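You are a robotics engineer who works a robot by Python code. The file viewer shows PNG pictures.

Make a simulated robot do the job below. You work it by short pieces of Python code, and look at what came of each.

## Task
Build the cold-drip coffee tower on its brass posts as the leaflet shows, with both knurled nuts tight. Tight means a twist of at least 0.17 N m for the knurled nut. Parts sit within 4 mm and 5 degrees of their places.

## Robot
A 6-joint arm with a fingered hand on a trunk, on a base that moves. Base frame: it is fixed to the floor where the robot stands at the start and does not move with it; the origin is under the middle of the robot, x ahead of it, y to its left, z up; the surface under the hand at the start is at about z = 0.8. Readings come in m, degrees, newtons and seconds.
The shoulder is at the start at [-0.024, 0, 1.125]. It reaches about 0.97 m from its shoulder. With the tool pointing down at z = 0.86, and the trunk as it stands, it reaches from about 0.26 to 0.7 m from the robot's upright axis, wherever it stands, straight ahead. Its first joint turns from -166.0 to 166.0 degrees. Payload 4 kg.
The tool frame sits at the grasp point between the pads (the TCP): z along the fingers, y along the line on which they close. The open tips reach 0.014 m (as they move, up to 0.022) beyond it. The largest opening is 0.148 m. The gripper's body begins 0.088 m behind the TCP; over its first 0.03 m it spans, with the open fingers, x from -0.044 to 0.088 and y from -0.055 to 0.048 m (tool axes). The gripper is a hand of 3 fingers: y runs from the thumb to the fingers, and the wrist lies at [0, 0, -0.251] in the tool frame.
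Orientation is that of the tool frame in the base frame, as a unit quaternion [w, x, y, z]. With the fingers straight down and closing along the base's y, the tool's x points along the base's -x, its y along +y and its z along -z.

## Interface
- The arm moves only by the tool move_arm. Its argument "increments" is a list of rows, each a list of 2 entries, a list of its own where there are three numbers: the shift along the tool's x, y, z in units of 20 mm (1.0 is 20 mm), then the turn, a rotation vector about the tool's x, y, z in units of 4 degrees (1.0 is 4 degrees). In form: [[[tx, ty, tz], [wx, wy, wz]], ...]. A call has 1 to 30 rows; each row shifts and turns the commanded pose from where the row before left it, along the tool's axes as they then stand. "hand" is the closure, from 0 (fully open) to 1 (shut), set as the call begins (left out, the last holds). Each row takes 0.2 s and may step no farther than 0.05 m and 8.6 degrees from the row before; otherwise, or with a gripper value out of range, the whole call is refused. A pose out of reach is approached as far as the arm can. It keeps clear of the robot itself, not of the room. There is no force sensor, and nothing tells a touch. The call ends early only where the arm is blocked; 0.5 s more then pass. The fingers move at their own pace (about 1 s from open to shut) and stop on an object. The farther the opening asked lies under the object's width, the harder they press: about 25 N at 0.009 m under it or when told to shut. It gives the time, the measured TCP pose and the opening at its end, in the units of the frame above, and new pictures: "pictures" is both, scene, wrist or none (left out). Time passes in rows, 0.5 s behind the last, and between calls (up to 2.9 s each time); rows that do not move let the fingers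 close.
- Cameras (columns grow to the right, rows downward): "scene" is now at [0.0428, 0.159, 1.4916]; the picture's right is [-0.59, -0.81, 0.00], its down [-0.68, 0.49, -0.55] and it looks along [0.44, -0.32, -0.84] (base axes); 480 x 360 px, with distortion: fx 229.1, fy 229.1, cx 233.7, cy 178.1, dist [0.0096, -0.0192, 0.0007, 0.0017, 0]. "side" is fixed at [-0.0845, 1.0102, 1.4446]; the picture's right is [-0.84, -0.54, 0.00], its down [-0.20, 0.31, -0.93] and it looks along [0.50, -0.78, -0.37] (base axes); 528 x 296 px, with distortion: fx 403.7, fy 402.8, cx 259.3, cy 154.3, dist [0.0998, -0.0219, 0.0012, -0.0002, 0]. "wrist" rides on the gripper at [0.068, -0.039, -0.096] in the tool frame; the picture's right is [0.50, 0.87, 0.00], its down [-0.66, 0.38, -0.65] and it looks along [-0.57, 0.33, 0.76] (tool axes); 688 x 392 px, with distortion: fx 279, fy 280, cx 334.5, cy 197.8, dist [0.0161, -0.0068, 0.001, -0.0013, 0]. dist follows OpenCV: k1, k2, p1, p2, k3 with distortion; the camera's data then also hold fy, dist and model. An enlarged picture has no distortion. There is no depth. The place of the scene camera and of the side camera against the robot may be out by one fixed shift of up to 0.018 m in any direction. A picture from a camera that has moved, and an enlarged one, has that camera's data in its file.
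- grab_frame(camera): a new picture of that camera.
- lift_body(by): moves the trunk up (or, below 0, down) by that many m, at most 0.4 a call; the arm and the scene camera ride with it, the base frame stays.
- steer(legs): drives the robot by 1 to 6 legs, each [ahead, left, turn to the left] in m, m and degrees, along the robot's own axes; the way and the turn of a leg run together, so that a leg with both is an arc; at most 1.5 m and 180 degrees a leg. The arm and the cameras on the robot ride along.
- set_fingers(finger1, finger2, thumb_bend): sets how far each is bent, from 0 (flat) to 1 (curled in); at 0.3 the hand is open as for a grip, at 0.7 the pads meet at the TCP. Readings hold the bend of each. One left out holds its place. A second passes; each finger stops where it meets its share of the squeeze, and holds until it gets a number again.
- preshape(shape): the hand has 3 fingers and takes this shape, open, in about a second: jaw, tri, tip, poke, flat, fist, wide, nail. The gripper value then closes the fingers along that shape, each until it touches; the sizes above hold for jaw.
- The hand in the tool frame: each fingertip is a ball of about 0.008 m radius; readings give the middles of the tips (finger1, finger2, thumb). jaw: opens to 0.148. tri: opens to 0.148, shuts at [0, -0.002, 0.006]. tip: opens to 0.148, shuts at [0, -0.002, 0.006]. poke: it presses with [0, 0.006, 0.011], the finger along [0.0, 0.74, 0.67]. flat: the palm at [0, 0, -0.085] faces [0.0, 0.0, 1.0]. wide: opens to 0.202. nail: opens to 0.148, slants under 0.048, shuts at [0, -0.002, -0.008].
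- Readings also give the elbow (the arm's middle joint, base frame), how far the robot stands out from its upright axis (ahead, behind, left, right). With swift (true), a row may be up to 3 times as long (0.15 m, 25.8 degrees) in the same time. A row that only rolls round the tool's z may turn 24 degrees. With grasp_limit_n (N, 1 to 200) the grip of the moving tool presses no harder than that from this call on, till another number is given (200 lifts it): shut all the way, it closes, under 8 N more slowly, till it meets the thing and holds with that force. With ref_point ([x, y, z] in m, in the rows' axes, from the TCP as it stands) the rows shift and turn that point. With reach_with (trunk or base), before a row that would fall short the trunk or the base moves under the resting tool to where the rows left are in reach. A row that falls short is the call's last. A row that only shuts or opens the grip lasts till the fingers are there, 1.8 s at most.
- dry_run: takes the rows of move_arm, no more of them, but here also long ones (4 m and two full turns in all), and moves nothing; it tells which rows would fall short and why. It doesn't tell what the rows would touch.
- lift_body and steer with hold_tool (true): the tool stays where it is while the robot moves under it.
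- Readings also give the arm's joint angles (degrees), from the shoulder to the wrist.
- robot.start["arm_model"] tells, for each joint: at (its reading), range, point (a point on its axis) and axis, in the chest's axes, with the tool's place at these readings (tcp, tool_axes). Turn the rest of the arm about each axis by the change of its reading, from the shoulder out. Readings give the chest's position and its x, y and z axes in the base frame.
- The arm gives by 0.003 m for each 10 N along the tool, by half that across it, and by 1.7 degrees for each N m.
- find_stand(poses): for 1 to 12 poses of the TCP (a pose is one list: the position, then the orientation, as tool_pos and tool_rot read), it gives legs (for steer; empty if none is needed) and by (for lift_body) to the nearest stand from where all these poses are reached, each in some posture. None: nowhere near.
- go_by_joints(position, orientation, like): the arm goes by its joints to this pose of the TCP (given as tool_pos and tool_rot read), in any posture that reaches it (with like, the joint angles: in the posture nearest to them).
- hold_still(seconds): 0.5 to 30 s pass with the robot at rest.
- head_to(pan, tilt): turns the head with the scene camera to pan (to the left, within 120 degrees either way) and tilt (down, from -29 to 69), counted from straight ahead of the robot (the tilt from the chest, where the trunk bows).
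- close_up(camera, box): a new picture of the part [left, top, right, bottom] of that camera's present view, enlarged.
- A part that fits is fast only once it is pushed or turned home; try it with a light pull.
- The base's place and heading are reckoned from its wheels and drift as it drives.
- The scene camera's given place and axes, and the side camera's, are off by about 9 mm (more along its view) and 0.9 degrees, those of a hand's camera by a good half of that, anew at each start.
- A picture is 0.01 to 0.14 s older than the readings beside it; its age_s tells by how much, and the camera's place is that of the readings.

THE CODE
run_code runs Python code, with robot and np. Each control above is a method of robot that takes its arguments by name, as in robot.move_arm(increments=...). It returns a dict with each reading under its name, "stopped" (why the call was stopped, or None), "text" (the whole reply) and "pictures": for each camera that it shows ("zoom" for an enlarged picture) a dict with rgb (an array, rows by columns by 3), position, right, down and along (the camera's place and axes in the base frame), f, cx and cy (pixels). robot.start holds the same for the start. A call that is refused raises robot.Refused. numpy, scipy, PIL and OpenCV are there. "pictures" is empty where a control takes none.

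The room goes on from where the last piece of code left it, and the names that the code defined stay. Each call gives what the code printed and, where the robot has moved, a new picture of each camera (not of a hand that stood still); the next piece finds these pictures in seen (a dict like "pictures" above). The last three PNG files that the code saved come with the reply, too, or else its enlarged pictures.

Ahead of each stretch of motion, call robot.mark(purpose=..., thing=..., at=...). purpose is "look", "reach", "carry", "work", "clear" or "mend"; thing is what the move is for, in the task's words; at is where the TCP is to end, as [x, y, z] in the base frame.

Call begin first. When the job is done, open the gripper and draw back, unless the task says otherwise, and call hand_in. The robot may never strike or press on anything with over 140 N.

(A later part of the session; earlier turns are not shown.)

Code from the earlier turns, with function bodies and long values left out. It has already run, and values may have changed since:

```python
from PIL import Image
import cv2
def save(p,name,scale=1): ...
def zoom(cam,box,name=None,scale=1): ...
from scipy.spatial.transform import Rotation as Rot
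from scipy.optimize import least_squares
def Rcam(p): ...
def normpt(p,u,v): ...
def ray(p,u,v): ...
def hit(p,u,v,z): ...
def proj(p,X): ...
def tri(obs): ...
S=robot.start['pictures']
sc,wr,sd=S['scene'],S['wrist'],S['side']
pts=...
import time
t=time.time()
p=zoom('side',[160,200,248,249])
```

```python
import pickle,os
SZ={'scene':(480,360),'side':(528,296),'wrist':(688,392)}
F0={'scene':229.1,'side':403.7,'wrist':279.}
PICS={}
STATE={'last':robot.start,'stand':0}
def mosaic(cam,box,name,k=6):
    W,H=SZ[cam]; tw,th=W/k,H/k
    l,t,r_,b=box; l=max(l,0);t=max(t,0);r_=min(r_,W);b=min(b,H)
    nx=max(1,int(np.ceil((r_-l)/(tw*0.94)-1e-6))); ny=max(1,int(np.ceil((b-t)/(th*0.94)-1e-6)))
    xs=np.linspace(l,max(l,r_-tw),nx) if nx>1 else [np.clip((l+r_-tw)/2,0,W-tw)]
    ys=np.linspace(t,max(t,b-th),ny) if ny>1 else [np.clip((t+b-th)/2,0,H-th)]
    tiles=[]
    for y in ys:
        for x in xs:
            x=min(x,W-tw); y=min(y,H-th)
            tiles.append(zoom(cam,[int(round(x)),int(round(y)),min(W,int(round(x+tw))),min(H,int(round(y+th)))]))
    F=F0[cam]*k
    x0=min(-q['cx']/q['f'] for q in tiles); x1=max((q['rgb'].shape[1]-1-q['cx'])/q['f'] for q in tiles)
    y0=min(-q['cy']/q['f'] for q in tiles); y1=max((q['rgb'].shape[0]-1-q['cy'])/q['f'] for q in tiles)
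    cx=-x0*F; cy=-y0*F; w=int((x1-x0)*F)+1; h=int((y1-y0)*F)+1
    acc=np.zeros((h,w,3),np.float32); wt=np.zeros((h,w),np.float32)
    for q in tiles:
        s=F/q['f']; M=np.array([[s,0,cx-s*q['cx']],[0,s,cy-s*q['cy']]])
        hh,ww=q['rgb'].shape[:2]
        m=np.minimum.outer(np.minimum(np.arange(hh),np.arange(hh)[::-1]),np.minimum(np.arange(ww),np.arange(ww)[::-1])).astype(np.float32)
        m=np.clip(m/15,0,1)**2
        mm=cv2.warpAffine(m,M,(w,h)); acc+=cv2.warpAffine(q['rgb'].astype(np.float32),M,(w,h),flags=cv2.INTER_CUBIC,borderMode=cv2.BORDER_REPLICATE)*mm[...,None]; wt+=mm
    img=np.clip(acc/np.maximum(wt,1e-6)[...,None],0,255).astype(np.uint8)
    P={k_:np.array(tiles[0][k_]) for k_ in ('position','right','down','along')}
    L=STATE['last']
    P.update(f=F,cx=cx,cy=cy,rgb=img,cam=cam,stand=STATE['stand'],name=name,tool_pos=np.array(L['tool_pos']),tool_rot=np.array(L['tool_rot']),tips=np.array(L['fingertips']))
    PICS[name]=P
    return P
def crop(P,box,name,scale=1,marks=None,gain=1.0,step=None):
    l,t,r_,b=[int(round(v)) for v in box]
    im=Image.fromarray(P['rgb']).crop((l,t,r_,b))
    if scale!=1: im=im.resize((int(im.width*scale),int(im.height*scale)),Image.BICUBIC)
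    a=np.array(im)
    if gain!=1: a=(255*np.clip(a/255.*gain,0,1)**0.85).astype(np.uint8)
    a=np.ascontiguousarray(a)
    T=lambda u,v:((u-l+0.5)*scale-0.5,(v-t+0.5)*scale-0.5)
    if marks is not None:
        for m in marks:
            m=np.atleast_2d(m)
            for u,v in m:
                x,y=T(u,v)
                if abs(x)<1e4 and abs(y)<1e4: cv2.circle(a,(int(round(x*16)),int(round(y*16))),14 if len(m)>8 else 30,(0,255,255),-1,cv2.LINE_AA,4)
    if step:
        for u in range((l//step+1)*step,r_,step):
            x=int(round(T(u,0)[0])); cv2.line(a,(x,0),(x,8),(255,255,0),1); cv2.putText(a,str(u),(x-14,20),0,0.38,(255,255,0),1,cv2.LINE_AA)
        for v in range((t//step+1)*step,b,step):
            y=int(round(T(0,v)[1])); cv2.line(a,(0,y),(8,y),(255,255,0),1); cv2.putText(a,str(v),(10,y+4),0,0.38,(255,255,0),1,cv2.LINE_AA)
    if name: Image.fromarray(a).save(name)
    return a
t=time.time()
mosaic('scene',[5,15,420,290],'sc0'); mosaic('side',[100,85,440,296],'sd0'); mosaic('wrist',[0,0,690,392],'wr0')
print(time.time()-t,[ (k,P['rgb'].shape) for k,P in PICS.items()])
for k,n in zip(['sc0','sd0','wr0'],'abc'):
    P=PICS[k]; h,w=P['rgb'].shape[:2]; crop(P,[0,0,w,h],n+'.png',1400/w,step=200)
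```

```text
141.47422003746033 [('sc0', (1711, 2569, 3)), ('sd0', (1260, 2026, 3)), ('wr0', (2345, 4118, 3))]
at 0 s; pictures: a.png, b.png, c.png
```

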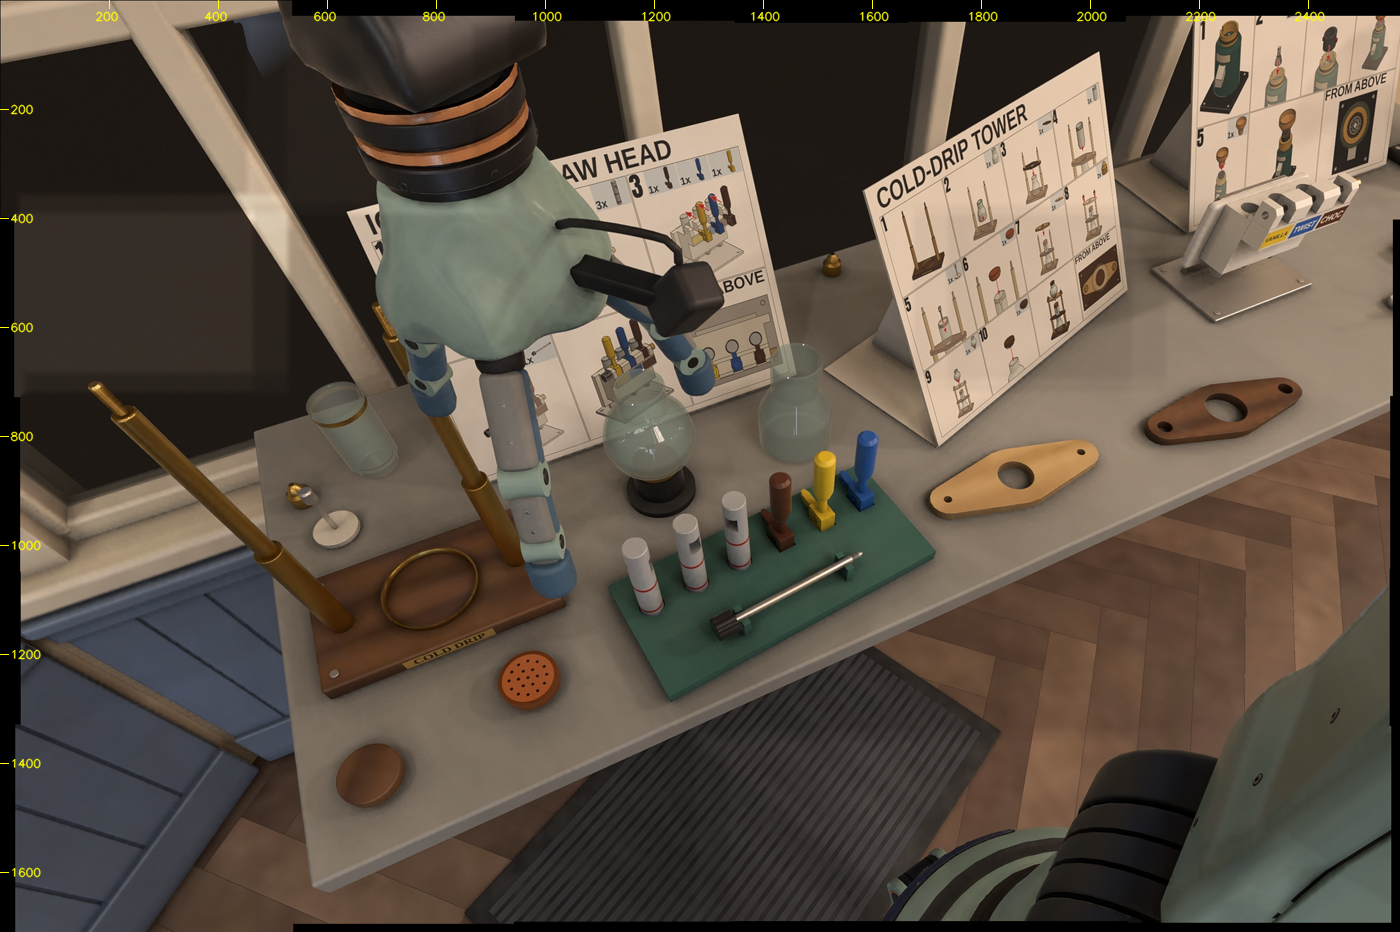

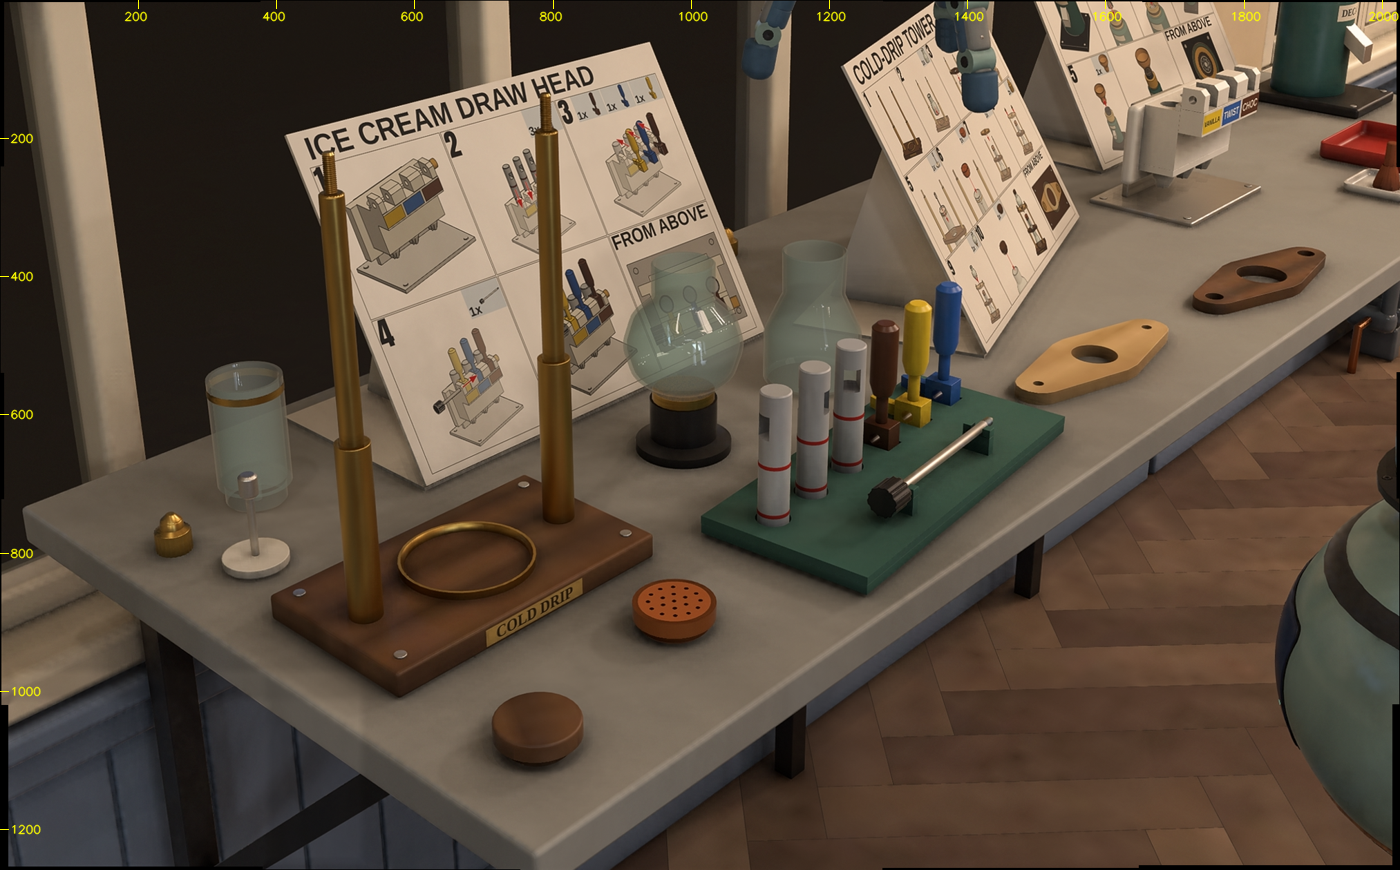

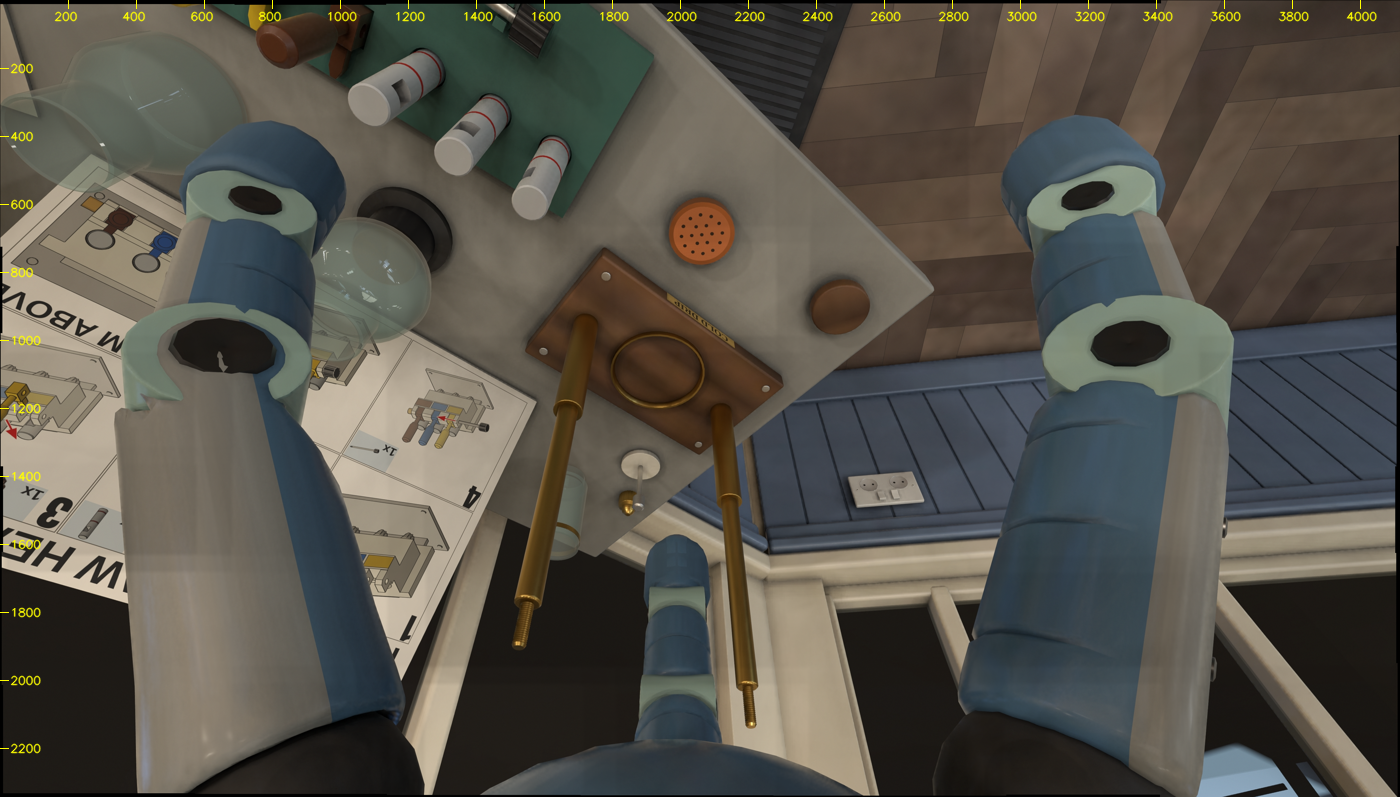

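```python
OBS={}
def addobs(pic,d,s=1.0):
    for k,(u,v) in d.items(): OBS[(pic,k)]=np.array([u*s,v*s],float)
addobs('sc0',dict(SFL=(334,674),orange=(528,677),tipL=(95,385),p1=(635,547),p2=(685,523),p3=(734,500),hb=(780,479),hy=(825,457),hu=(868,437),l1=(948,499),l2=(1081,452),d1=(1165,427),d2=(1283,388),knob=(305,492),iceTR=(738,114),iceTL=(348,211),cdTL=(863,190)),2569/1400)
addobs('sd0',dict(SFL=(400,654),SBL=(299,592),SBR=(523,484),SFR=(626,533),orange=(674,601),tipL=(328,153),tipR=(545,94),p1=(776,391),p2=(815,367),p3=(851,345),hb=(885,324),hy=(918,304),hu=(949,286),l1=(1038,383),l2=(1146,327),d1=(1214,296),d2=(1306,253),knob=(247,477),iceTR=(650,42),iceTL=(286,135),cdTL=(842,67)),2026/1400)
addobs('wr0',dict(SFL=(766,388),SBL=(698,444),SBR=(543,351),SFR=(606,276),orange=(701,233),tipL=(751,724),tipR=(519,643),p1=(529,203),p2=(453,157),p3=(369,104),hb=(276,47),knob=(639,505)),4118/1400)
def sheet(pic,name,keys=None,half=30,scale=4,cols=5,pts=None):
    P=PICS[pic]; cells=[]
    items=pts if pts is not None else {k:uv for (pn,k),uv in OBS.items() if pn==pic and (keys is None or k in keys)}
    for k,uv in items.items():
        u,v=int(round(uv[0])),int(round(uv[1]))
        a=crop(P,[u-half,v-half,u+half,v+half],None,scale,gain=1.3)
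        x=(uv[0]-(u-half)+0.5)*scale-0.5; y=(uv[1]-(v-half)+0.5)*scale-0.5
        x=int(round(x));y=int(round(y))
        for dx,dy in((1,0),(-1,0),(0,1),(0,-1)): cv2.line(a,(x+dx*3,y+dy*3),(x+dx*12,y+dy*12),(0,255,255),1)
        cv2.putText(a,k,(3,14),0,0.5,(255,255,0),1,cv2.LINE_AA); cells.append(a)
    while len(cells)%cols: cells.append(np.zeros_like(cells[0]))
    Image.fromarray(np.vstack([np.hstack(cells[i:i+cols]) for i in range(0,len(cells),cols)])).save(name)
sheet('sc0','a.png');sheet('sd0','b.png');sheet('wr0','c.png',half=80,scale=2,cols=4)
```

```text
at 0 s; pictures: a.png, b.png, c.png
```

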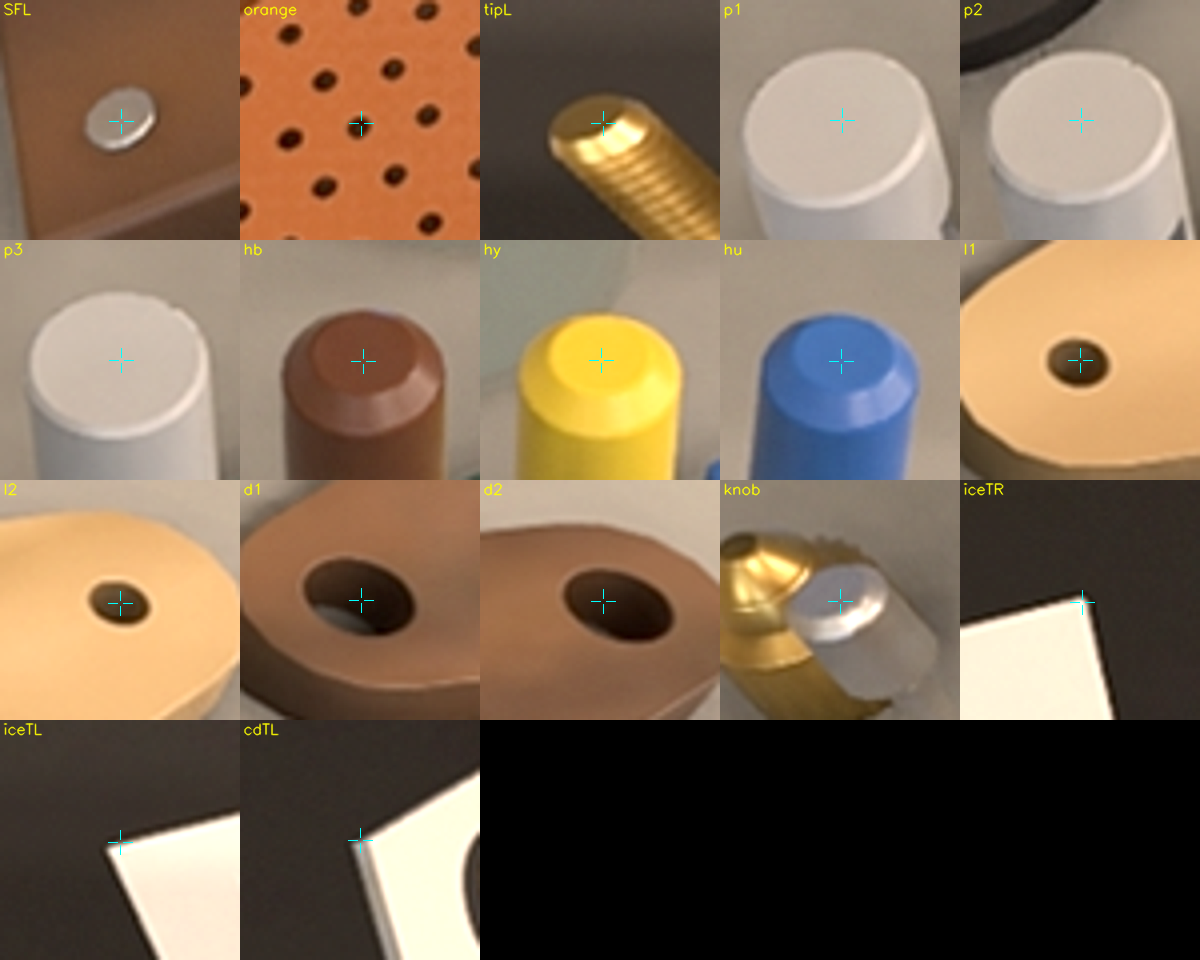

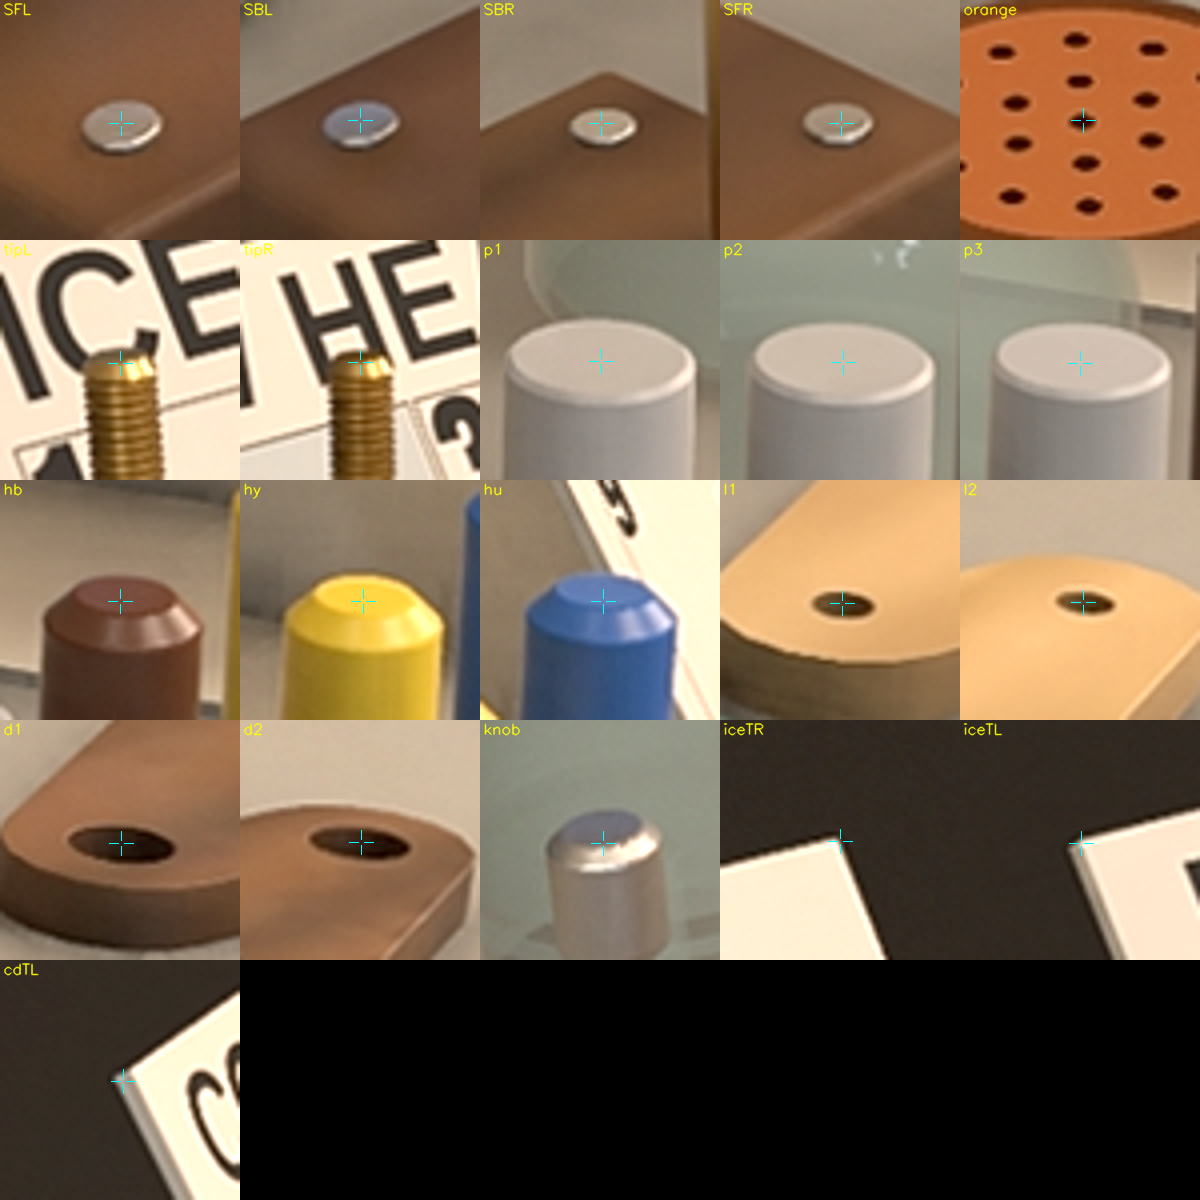

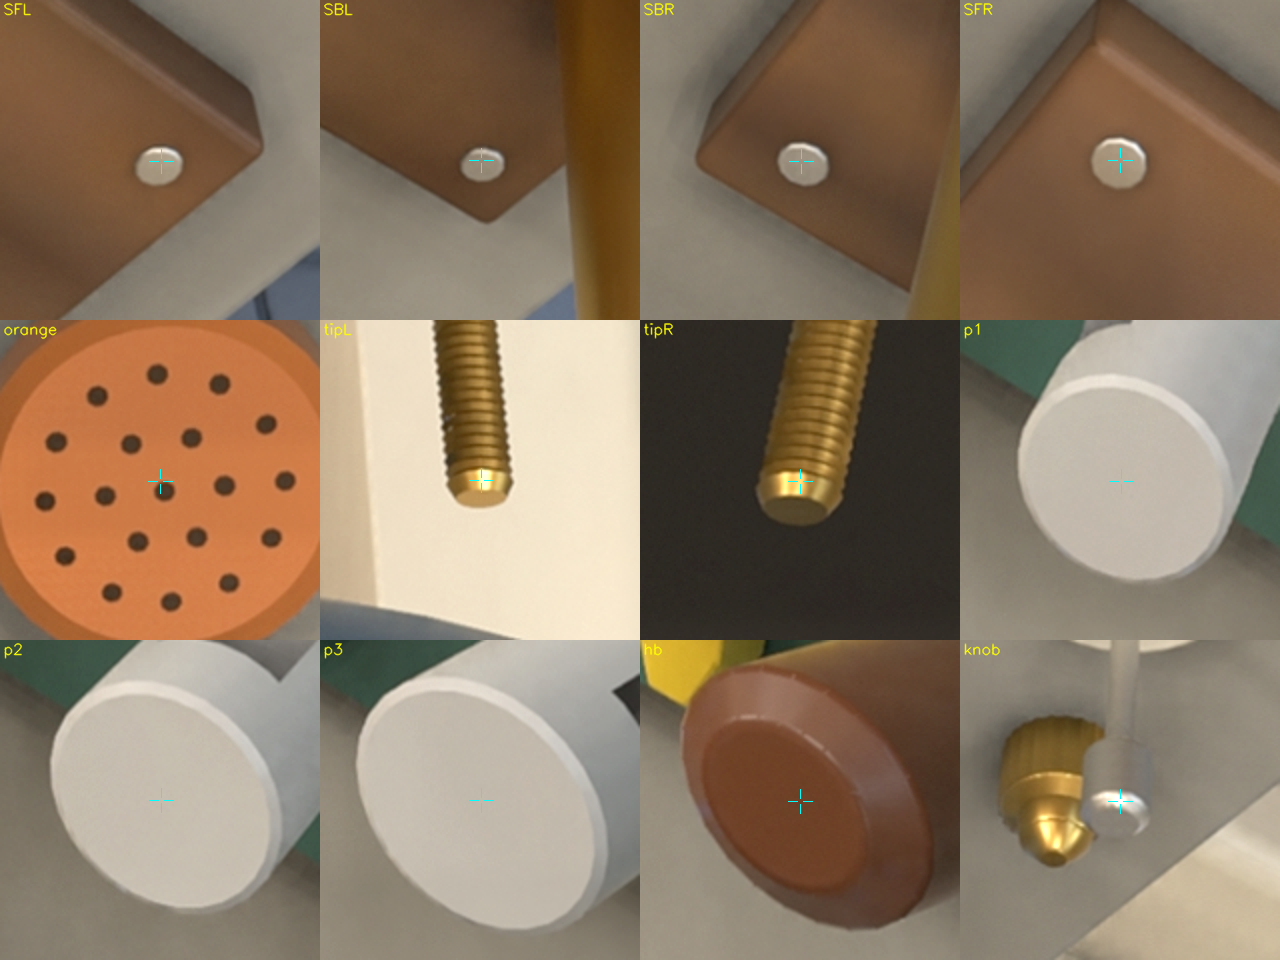

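```python
LAY={}
_sheet=sheet
def sheet(pic,name,keys=None,half=30,scale=4,cols=5,pts=None):
    items=pts if pts is not None else {k:uv for (pn,k),uv in OBS.items() if pn==pic and (keys is None or k in keys)}
    LAY[pic]=(half,scale,cols,[(k,int(round(uv[0])),int(round(uv[1]))) for k,uv in items.items()])
    if name: _sheet(pic,name,None,half,scale,cols,items)
def sheetuv(pic,x,y):
    half,scale,cols,L=LAY[pic]; c=int(2*half*scale); i=int(y//c)*cols+int(x//c); k,u,v=L[i]
    return np.array([u-half+(x%c+0.5)/scale-0.5, v-half+(y%c+0.5)/scale-0.5])
def fix(pic,d):
    for k,(x,y) in d.items(): OBS[(pic,k)]=sheetuv(pic,x,y)
sheet('sc0',None);sheet('sd0',None);sheet('wr0',None,half=80,scale=2,cols=4)
fix('sc0',dict(SFL=(119,118),orange=(359,127),tipL=(590,117),p1=(836,126),p2=(1080,125),p3=(118,362),hb=(365,355),hy=(602,354),hu=(844,355),l1=(1078,363),l2=(120,604),d1=(360,597),d2=(619,606),knob=(832,595),iceTR=(1084,596),iceTL=(108,849),cdTL=(362,840),nut1=(740,545)))
fix('sd0',dict(SFL=(121,124),SBL=(360,123),SBR=(603,124),SFR=(838,121),orange=(1082,121),tipL=(118,358),tipR=(360,358),p1=(600,357),p2=(841,359),p3=(1082,358),hb=(123,595),hy=(364,595),hu=(601,594),l1=(843,605),l2=(1085,603),d1=(122,845),d2=(360,844),knob=(603,829),iceTR=(838,838),iceTL=(1080,842),cdTL=(126,1074)))
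fix('wr0',dict(SFL=(159,167),SBL=(482,165),SBR=(803,165),SFR=(1119,164),orange=(164,491),tipL=(481,498),tipR=(796,511),p1=(1121,483),p2=(161,800),p3=(477,809),hb=(783,807),knob=(1119,819),nut1=(1055,858)))

def qR(q): q=np.array(q,float); return Rot.from_quat([q[1],q[2],q[3],q[0]]).as_matrix()
def Rq(R):
    q=Rot.from_matrix(R).as_quat(); return [float(q[3]),float(q[0]),float(q[1]),float(q[2])]
def Rz(deg): return Rot.from_euler('z',deg,degrees=True).as_matrix()
CAL={'scene':np.zeros(6),'side':np.zeros(6),'wrist':np.zeros(6)}   # rotvec, shift in camera axes
FS={'scene':0.,'side':0.,'wrist':0.}
STANDS={0:np.zeros(3)}; STANDC={0:np.zeros(2)}  # dx,dy,dyaw about STANDC
PERR={}; LM={}; PFIX={}
def Dst(s,val=None):
    d=STANDS[s] if val is None else val; R=Rot.from_rotvec([0,0,d[2]]).as_matrix(); c=np.r_[STANDC[s],0]
    return R,c-R@c+np.r_[d[:2],0]
def corr(P,cal=None,st=None,pe=None,fs=None):
    cal=CAL[P['cam']] if cal is None else cal; fs=FS[P['cam']] if fs is None else fs
    R=Rcam(P); U,_,Vt=np.linalg.svd(R); R=U@Vt
    o=np.array(P['position'])+R@cal[3:]; R=R@Rot.from_rotvec(cal[:3]).as_matrix()
    if P['cam']!='side':
        pe=PERR.get(P['name'],np.zeros(6)) if pe is None else pe
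        o=o+pe[3:]; R=Rot.from_rotvec(pe[:3]).as_matrix()@R
        Rs,ts=Dst(P['stand'],st); o=Rs@o+ts; R=Rs@R
    return dict(position=o,right=R[:,0],down=R[:,1],along=R[:,2],f=P['f']*(1+fs),cx=P['cx'],cy=P['cy'],rgb=P['rgb'])
def C(n): return corr(PICS[n])
LEVEL=[['SFL','SBL','SBR','SFR'],['tipL','tipR'],['p1','p2','p3'],['hb','hy','hu'],['l1','l2'],['d1','d2'],['iceTL','iceTR']]
EXTRA=[]
def BA(verbose=True,sig=0.7):
    names=sorted({k for (_,k) in OBS}); cnt={k:[pn for (pn,kk) in OBS if kk==k] for k in names}
    names=[k for k in names if len(cnt[k])>=2]
    for k in names:
        if k not in LM: LM[k]=tri([(C(pn),*OBS[(pn,k)]) for pn in cnt[k]])[0]
    pics=sorted({pn for (pn,k) in OBS if k in names}); pe=[pn for pn in pics if PICS[pn]['cam']!='side']
    cams=['scene','side','wrist']; sts=[s for s in STANDS if s!=0]
    x0=np.concatenate([CAL[c] for c in cams]+[[FS[c] for c in cams]]+[STANDS[s] for s in sts]+[PERR.get(pn,np.zeros(6)) for pn in pe]+[LM[k] for k in names])
    byp={pn:[k for k in names if (pn,k) in OBS] for pn in pics}
    def unpack(x):
        cal={c:x[6*i:6*i+6] for i,c in enumerate(cams)}; fs={c:x[18+i] for i,c in enumerate(cams)}; i=21
        st={0:np.zeros(3)}
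        for s in sts: st[s]=x[i:i+3]; i+=3
        p_={}
        for pn in pe: p_[pn]=x[i:i+6]; i+=6
        return cal,fs,st,p_,{k:x[i+3*j:i+3*j+3] for j,k in enumerate(names)}
    def res(x,detail=False):
        cal,fs,st,p_,lm=unpack(x); out=[]; det={}
        for pn in pics:
            P=PICS[pn]; c=corr(P,cal[P['cam']],st[P['stand']],p_.get(pn),fs[P['cam']])
            e=proj(c,np.array([lm[k] for k in byp[pn]]))-np.array([OBS[(pn,k)] for k in byp[pn]])
            out.append(e.ravel()/sig); det[pn]=dict(zip(byp[pn],e))
        if detail: return det
        for c,(sr,sp) in zip(cams,[(0.009,0.008),(0.009,0.008),(0.005,0.003)]): out+= [cal[c][:3]/sr,cal[c][3:]/sp,[fs[c]/0.002]]
        for s in sts: out.append(st[s]/[0.03,0.03,0.03])
        for pn in pe: out+=[p_[pn][:3]/0.0012,p_[pn][3:]/0.0005]
        for g in LEVEL:
            g=[k for k in g if k in lm]
            if len(g)>1: z=np.array([lm[k][2] for k in g]); out.append((z-z.mean())/0.0002)
        for f in EXTRA: out.append(np.atleast_1d(f(lm,cal,st)))
        return np.concatenate(out)
    s=least_squares(res,x0,loss='soft_l1',f_scale=2.0,x_scale=0.001)
    cal,fs,st,p_,lm=unpack(s.x); CAL.update(cal); FS.update(fs); STANDS.update(st); PERR.update(p_); LM.update(lm)
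    det=res(s.x,True)
    if verbose:
        for pn in det:
            e=np.array(list(det[pn].values())); bad={k:np.round(v,1).tolist() for k,v in det[pn].items() if np.linalg.norm(v)>2}
            print(pn,len(e),'rms %.2f'%np.sqrt((e**2).mean()),bad)
        for c in cams: print(c,np.degrees(CAL[c][:3]).round(2),(CAL[c][3:]*1000).round(1),round(FS[c],4))
        for s_ in sts: print('stand',s_,(STANDS[s_][:2]*1000).round(1),np.degrees(STANDS[s_][2]).round(2))
    return s
s=BA()
for k,v in LM.items(): print(k,v)
for a,b in [('tipL','tipR'),('l1','l2'),('d1','d2'),('SFL','SFR'),('SBL','SBR'),('SFL','SBL'),('SFR','SBR')]:
    d=LM[a]-LM[b]; print(a,b,np.linalg.norm(d).round(4),np.degrees(np.arctan2(d[1],d[0])).round(2))
print((LM['tipL']+LM['tipR'])/2,sum(LM[k] for k in LEVEL[0])/4)
```

```text
sc0 18 rms 0.20 {}
sd0 21 rms 0.22 {}
wr0 13 rms 0.15 {}
scene [ 0.24 -0.47  0.27] [-3.7  4.1  9.4] -0.0002
side [-0.08 -0.3   0.3 ] [ 4.1  7.  -1.6] 0.0003
wrist [0.   0.08 0.29] [-0.6  1.4 -1.5] -0.0013
SBL [0.6576 0.3186 0.8201]
SBR [0.621  0.1131 0.8201]
SFL [0.5498 0.3378 0.8201]
SFR [0.5134 0.1322 0.8201]
cdTL [ 0.577  -0.3183  1.062 ]
d1 [ 0.2877 -0.576   0.8106]
d2 [ 0.2405 -0.7482  0.8105]
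hb [ 0.4233 -0.1039  0.9211]
hu [ 0.415  -0.2066  0.921 ]
hy [ 0.4196 -0.1557  0.9211]
iceTL [0.8483 0.1076 1.0625]
iceTR [ 0.7749 -0.3028  1.0625]
knob [0.736  0.2836 0.8724]
l1 [ 0.3603 -0.29    0.8108]
l2 [ 0.3197 -0.4639  0.8108]
nut1 [0.803  0.3005 0.8295]
orange [0.4362 0.1879 0.8182]
p1 [0.4362 0.0502 0.9211]
p2 [ 0.4318 -0.0012  0.9211]
p3 [ 0.4274 -0.0525  0.9211]
tipL [0.6011 0.3132 1.1427]
tipR [0.5696 0.1374 1.1427]
tipL tipR 0.1786 79.86
l1 l2 0.1786 76.86
d1 d2 0.1785 74.67
SFL SFR 0.2088 79.95
SBL SBR 0.2088 79.91
SFL SBL 0.1095 169.89
SFR SBR 0.1093 169.91
[0.5853 0.2253 1.1427] [0.5855 0.2254 0.8201]
at 0 s; pictures: none, as the robot has not moved
```

```python
def rect(c,org,ex,ey,xr,yr,ppm=6.0,step=10,gain=1.3,label='',marks=None,grid=True):
    # picture of the plane org+x*ex+y*ey ; x,y in mm
    xs=np.arange(xr[0],xr[1],1/ppm); ys=np.arange(yr[1],yr[0],-1/ppm)
    X,Y=np.meshgrid(xs,ys); Pw=np.array(org)+X.reshape(-1,1)*1e-3*np.array(ex)+Y.reshape(-1,1)*1e-3*np.array(ey)
    uv=proj(c,Pw).astype(np.float32).reshape(X.shape+(2,))
    a=cv2.remap(np.ascontiguousarray(c['rgb']),uv[...,0],uv[...,1],cv2.INTER_CUBIC)
    a=np.ascontiguousarray((255*np.clip(a/255.*gain,0,1)**0.9).astype(np.uint8)); h,w=a.shape[:2]
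    for x in range(int(np.ceil(xr[0]/step))*step,int(xr[1]),step):
        u=int(round((x-xr[0])*ppm)); cv2.putText(a,str(x),(u-8,h-4),0,0.36,(255,255,0),1,cv2.LINE_AA)
        for y in range(int(np.ceil(yr[0]/step))*step,int(yr[1]),step):
            v=int(round((yr[1]-y)*ppm))
            if grid: cv2.line(a,(u-2,v),(u+2,v),(0,255,255),1); cv2.line(a,(u,v-2),(u,v+2),(0,255,255),1)
    for y in range(int(np.ceil(yr[0]/step))*step,int(yr[1]),step):
        v=int(round((yr[1]-y)*ppm)); cv2.putText(a,str(y),(1,v+4),0,0.36,(255,255,0),1,cv2.LINE_AA)
    if marks is not None:
        n=np.cross(ex,ey); o=np.array(c['position'])
        for M in marks:
            M=np.atleast_2d(M); d=M-o; t=((np.array(org)-o)@n)/(d@n); Q=o+d*t[:,None]-np.array(org)
            for x,y in zip(Q@np.array(ex)*1e3,Q@np.array(ey)*1e3):
                if abs(x)<2000 and abs(y)<2000: cv2.circle(a,(int(round((x-xr[0])*ppm*16)),int(round((yr[1]-y)*ppm*16))),16 if len(M)>8 else 36,(255,0,255),-1,cv2.LINE_AA,4)
    cv2.putText(a,label,(30,12),0,0.45,(255,255,255),1,cv2.LINE_AA)
    return a
def elev(pic,xy,R,zr,ppm=6.0,z0=0.8,**kw):
    c=C(pic) if isinstance(pic,str) else pic; d=np.array(xy[:2])-c['position'][:2]; d/=np.linalg.norm(d)
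    return rect(c,[xy[0],xy[1],z0],[d[1],-d[0],0],[0,0,1],(-R,R),zr,ppm,label=pic if isinstance(pic,str) else '',**kw)
def plan(pic,xyz,R,ppm=6.0,yaw=0,R2=None,**kw):
    c=C(pic) if isinstance(pic,str) else pic; R2=R2 or R
    return rect(c,xyz,Rz(yaw)[:,0],Rz(yaw)[:,1],(-R,R),(-R2,R2),ppm,label=pic if isinstance(pic,str) else '',**kw)
def row(ims,name):
    h=max(a.shape[0] for a in ims); a=np.hstack([np.pad(a,((0,h-a.shape[0]),(0,4),(0,0))) for a in ims])
    if name: Image.fromarray(a).save(name)
    return a
def col(ims,name):
    w=max(a.shape[1] for a in ims); a=np.vstack([np.pad(a,((0,4),(0,w-a.shape[1]),(0,0))) for a in ims])
    if name: Image.fromarray(a).save(name)
    return a
def circ(c,r,n=36): t=np.linspace(0,2*np.pi,n,endpoint=False); return np.c_[c[0]+r*np.cos(t),c[1]+r*np.sin(t),np.full(n,c[2])]
s0,d0,w0=2569/1400,2026/1400,4118/1400
carafe,e=tri([(C('sc0'),797*s0,366*s0),(C('sd0'),814*d0,250*d0)]); print('carafe',carafe,e)
cyl,e=tri([(C('sc0'),335*s0,396*s0),(C('sd0'),244*d0,375*d0)]); print('cyl',cyl,e)
globe,e=tri([(C('sc0'),649*s0,434*s0),(C('sd0'),684*d0,341*d0)]); print('globe',globe,e)
lid,e=tri([(C('sc0'),368*s0,772*s0),(C('sd0'),538*d0,719*d0),(C('wr0'),840*w0,310*w0)]); print('lid',lid,e)
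row([elev('sd0',carafe,50,(-20,140),4.5),elev('sc0',carafe,50,(-50,160),4.5),elev('wr0',carafe,50,(-50,160),4.5)],'a.png')
row([elev('sd0',cyl,40,(-20,110),5.5),elev('sc0',cyl,40,(-30,120),5.5),elev('wr0',cyl,40,(-30,120),5.5)],'b.png')
row([elev('sd0',globe,55,(-20,170),4.2),elev('sc0',globe,55,(-50,180),4.2),elev('wr0',globe,55,(-50,180),4.2)],'c.png')
```

```text
carafe [ 0.54   -0.2081  0.9243] [np.float64(0.0031990138613319633), np.float64(0.003199013861332048)]
cyl [0.8119 0.2098 0.9043] [np.float64(0.0010606285268622826), np.float64(0.0010606285268622323)]
globe [ 0.5709 -0.0396  0.8954] [np.float64(0.00010491891819859177), np.float64(0.00010491891819853843)]
lid [0.4353 0.3435 0.8189] [np.float64(0.0007808801262245189), np.float64(0.0005286611404205805), np.float64(0.0002665113821381835)]
at 0 s; pictures: a.png, b.png, c.png
```

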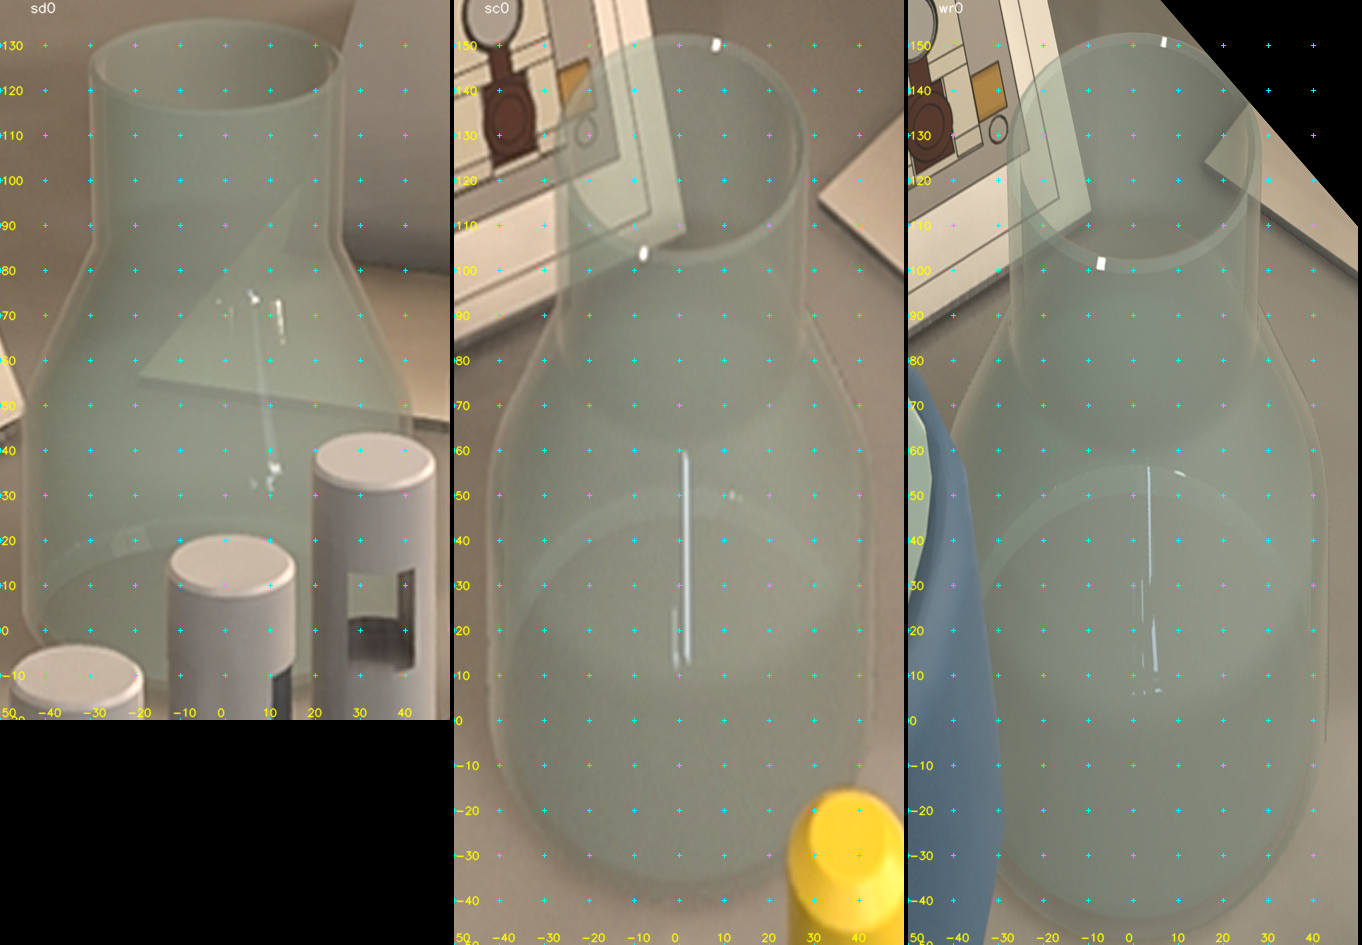

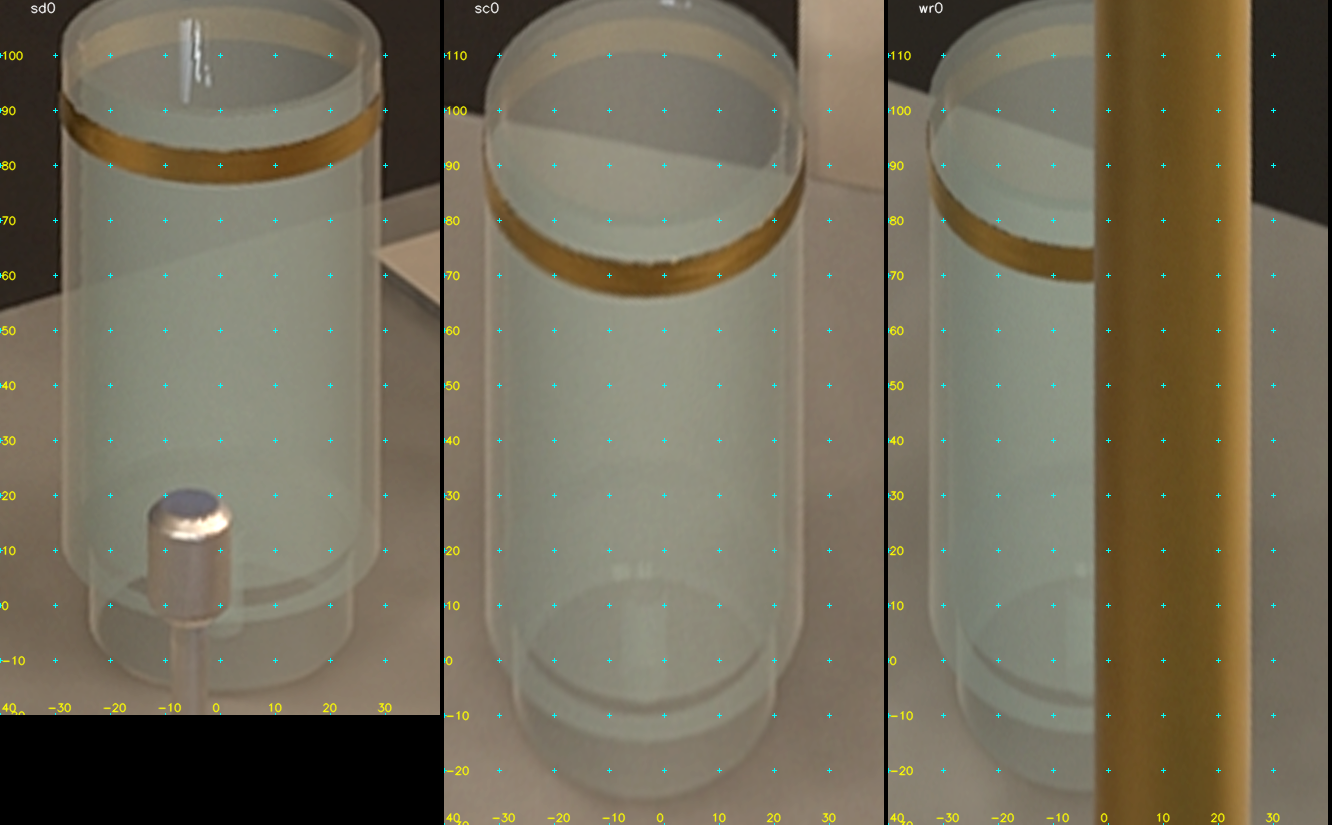

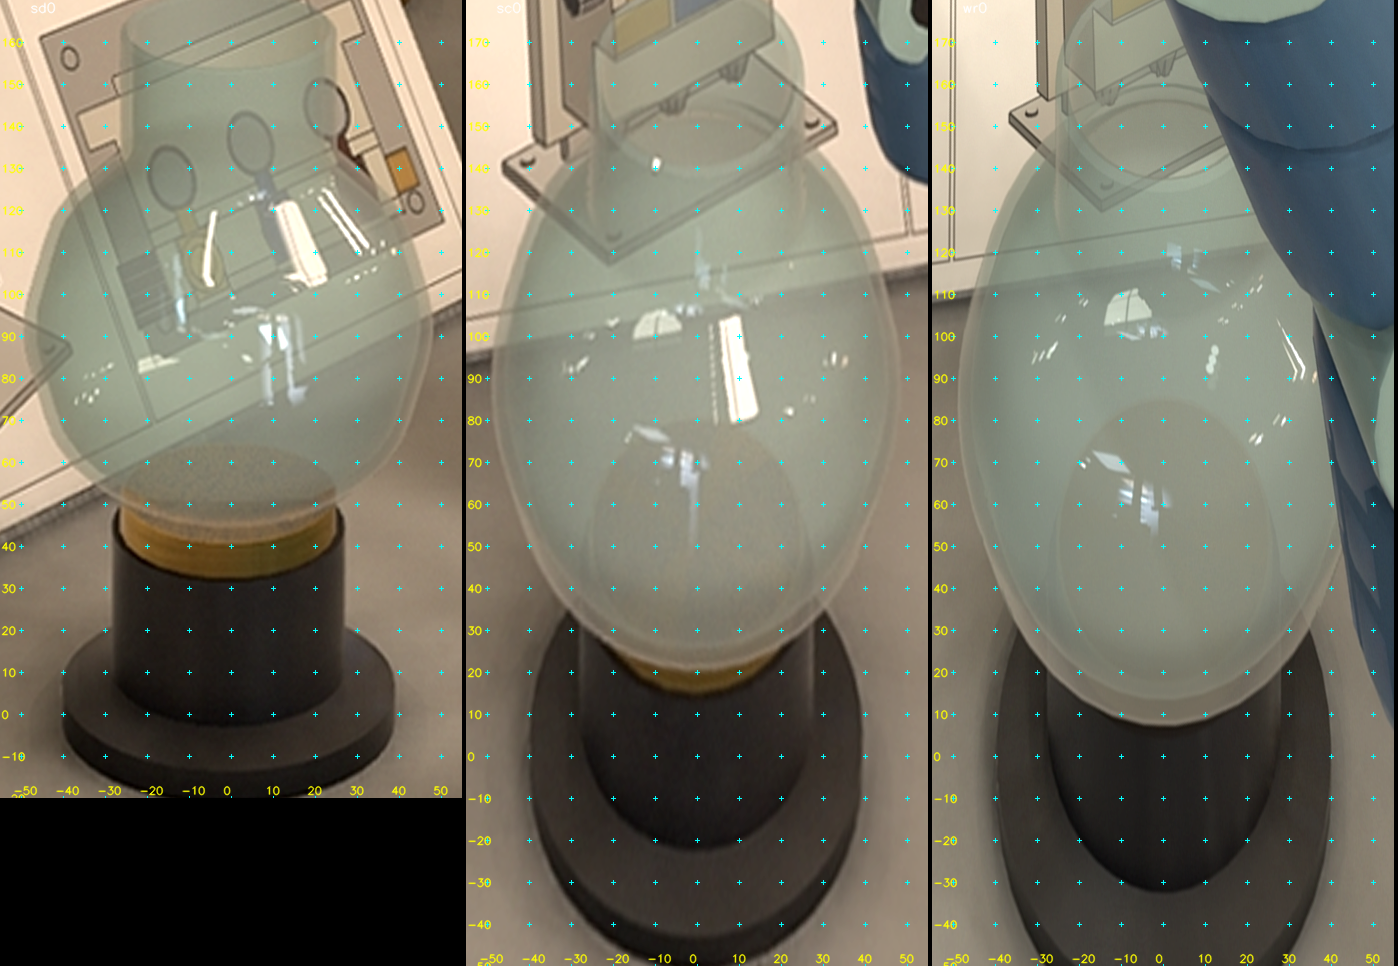

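```python
def recentre(xy,offs):
    A=[];b=[]
    for pic,o in offs.items():
        c=C(pic); d=np.array(xy[:2])-c['position'][:2]; d/=np.linalg.norm(d); A.append([d[1],-d[0]]); b.append(o*1e-3)
    x,res,_,_=np.linalg.lstsq(np.array(A),np.array(b),rcond=None)
    return np.array(xy[:2])+x
PART={}
PART['carafe']=recentre(carafe,dict(sd0=-1.8,sc0=0.5,wr0=0.3))
PART['cyl']=recentre(cyl,dict(sd0=0.1,sc0=-3.6,wr0=-3.5))
PART['globe']=recentre(globe,dict(sd0=-0.5,sc0=-0.3,wr0=0.2))
print(PART)
row([elev('sd0',LM['knob'],32,(-20,85),7),elev('sd0',LM['nut1'],22,(-12,40),10,step=5),elev('sc0',LM['nut1'],22,(-15,40),10,step=5)],'a.png')
col([row([elev('sd0',LM['orange'],36,(-20,42),7),elev('sc0',LM['orange'],36,(-40,70),5),plan('wr0',LM['orange'],36,6)],None),
     row([elev('sd0',lid,36,(-20,42),7),elev('sc0',lid,36,(-40,70),5),plan('wr0',lid,36,6)],None)],'b.png')
TC=(LM['tipL']+LM['tipR'])/2
row([elev('sd0',LM['tipL'],20,(290,350),10,step=5),elev('sd0',LM['tipL'],20,(130,190),10,step=5),elev('sd0',TC,60,(-20,60),5)],'c.png')
```

```text
{'carafe': array([ 0.5439, -0.2118]), 'cyl': array([0.8085, 0.2128]), 'globe': array([ 0.5717, -0.0399])}
at 0 s; pictures: a.png, b.png, c.png
```

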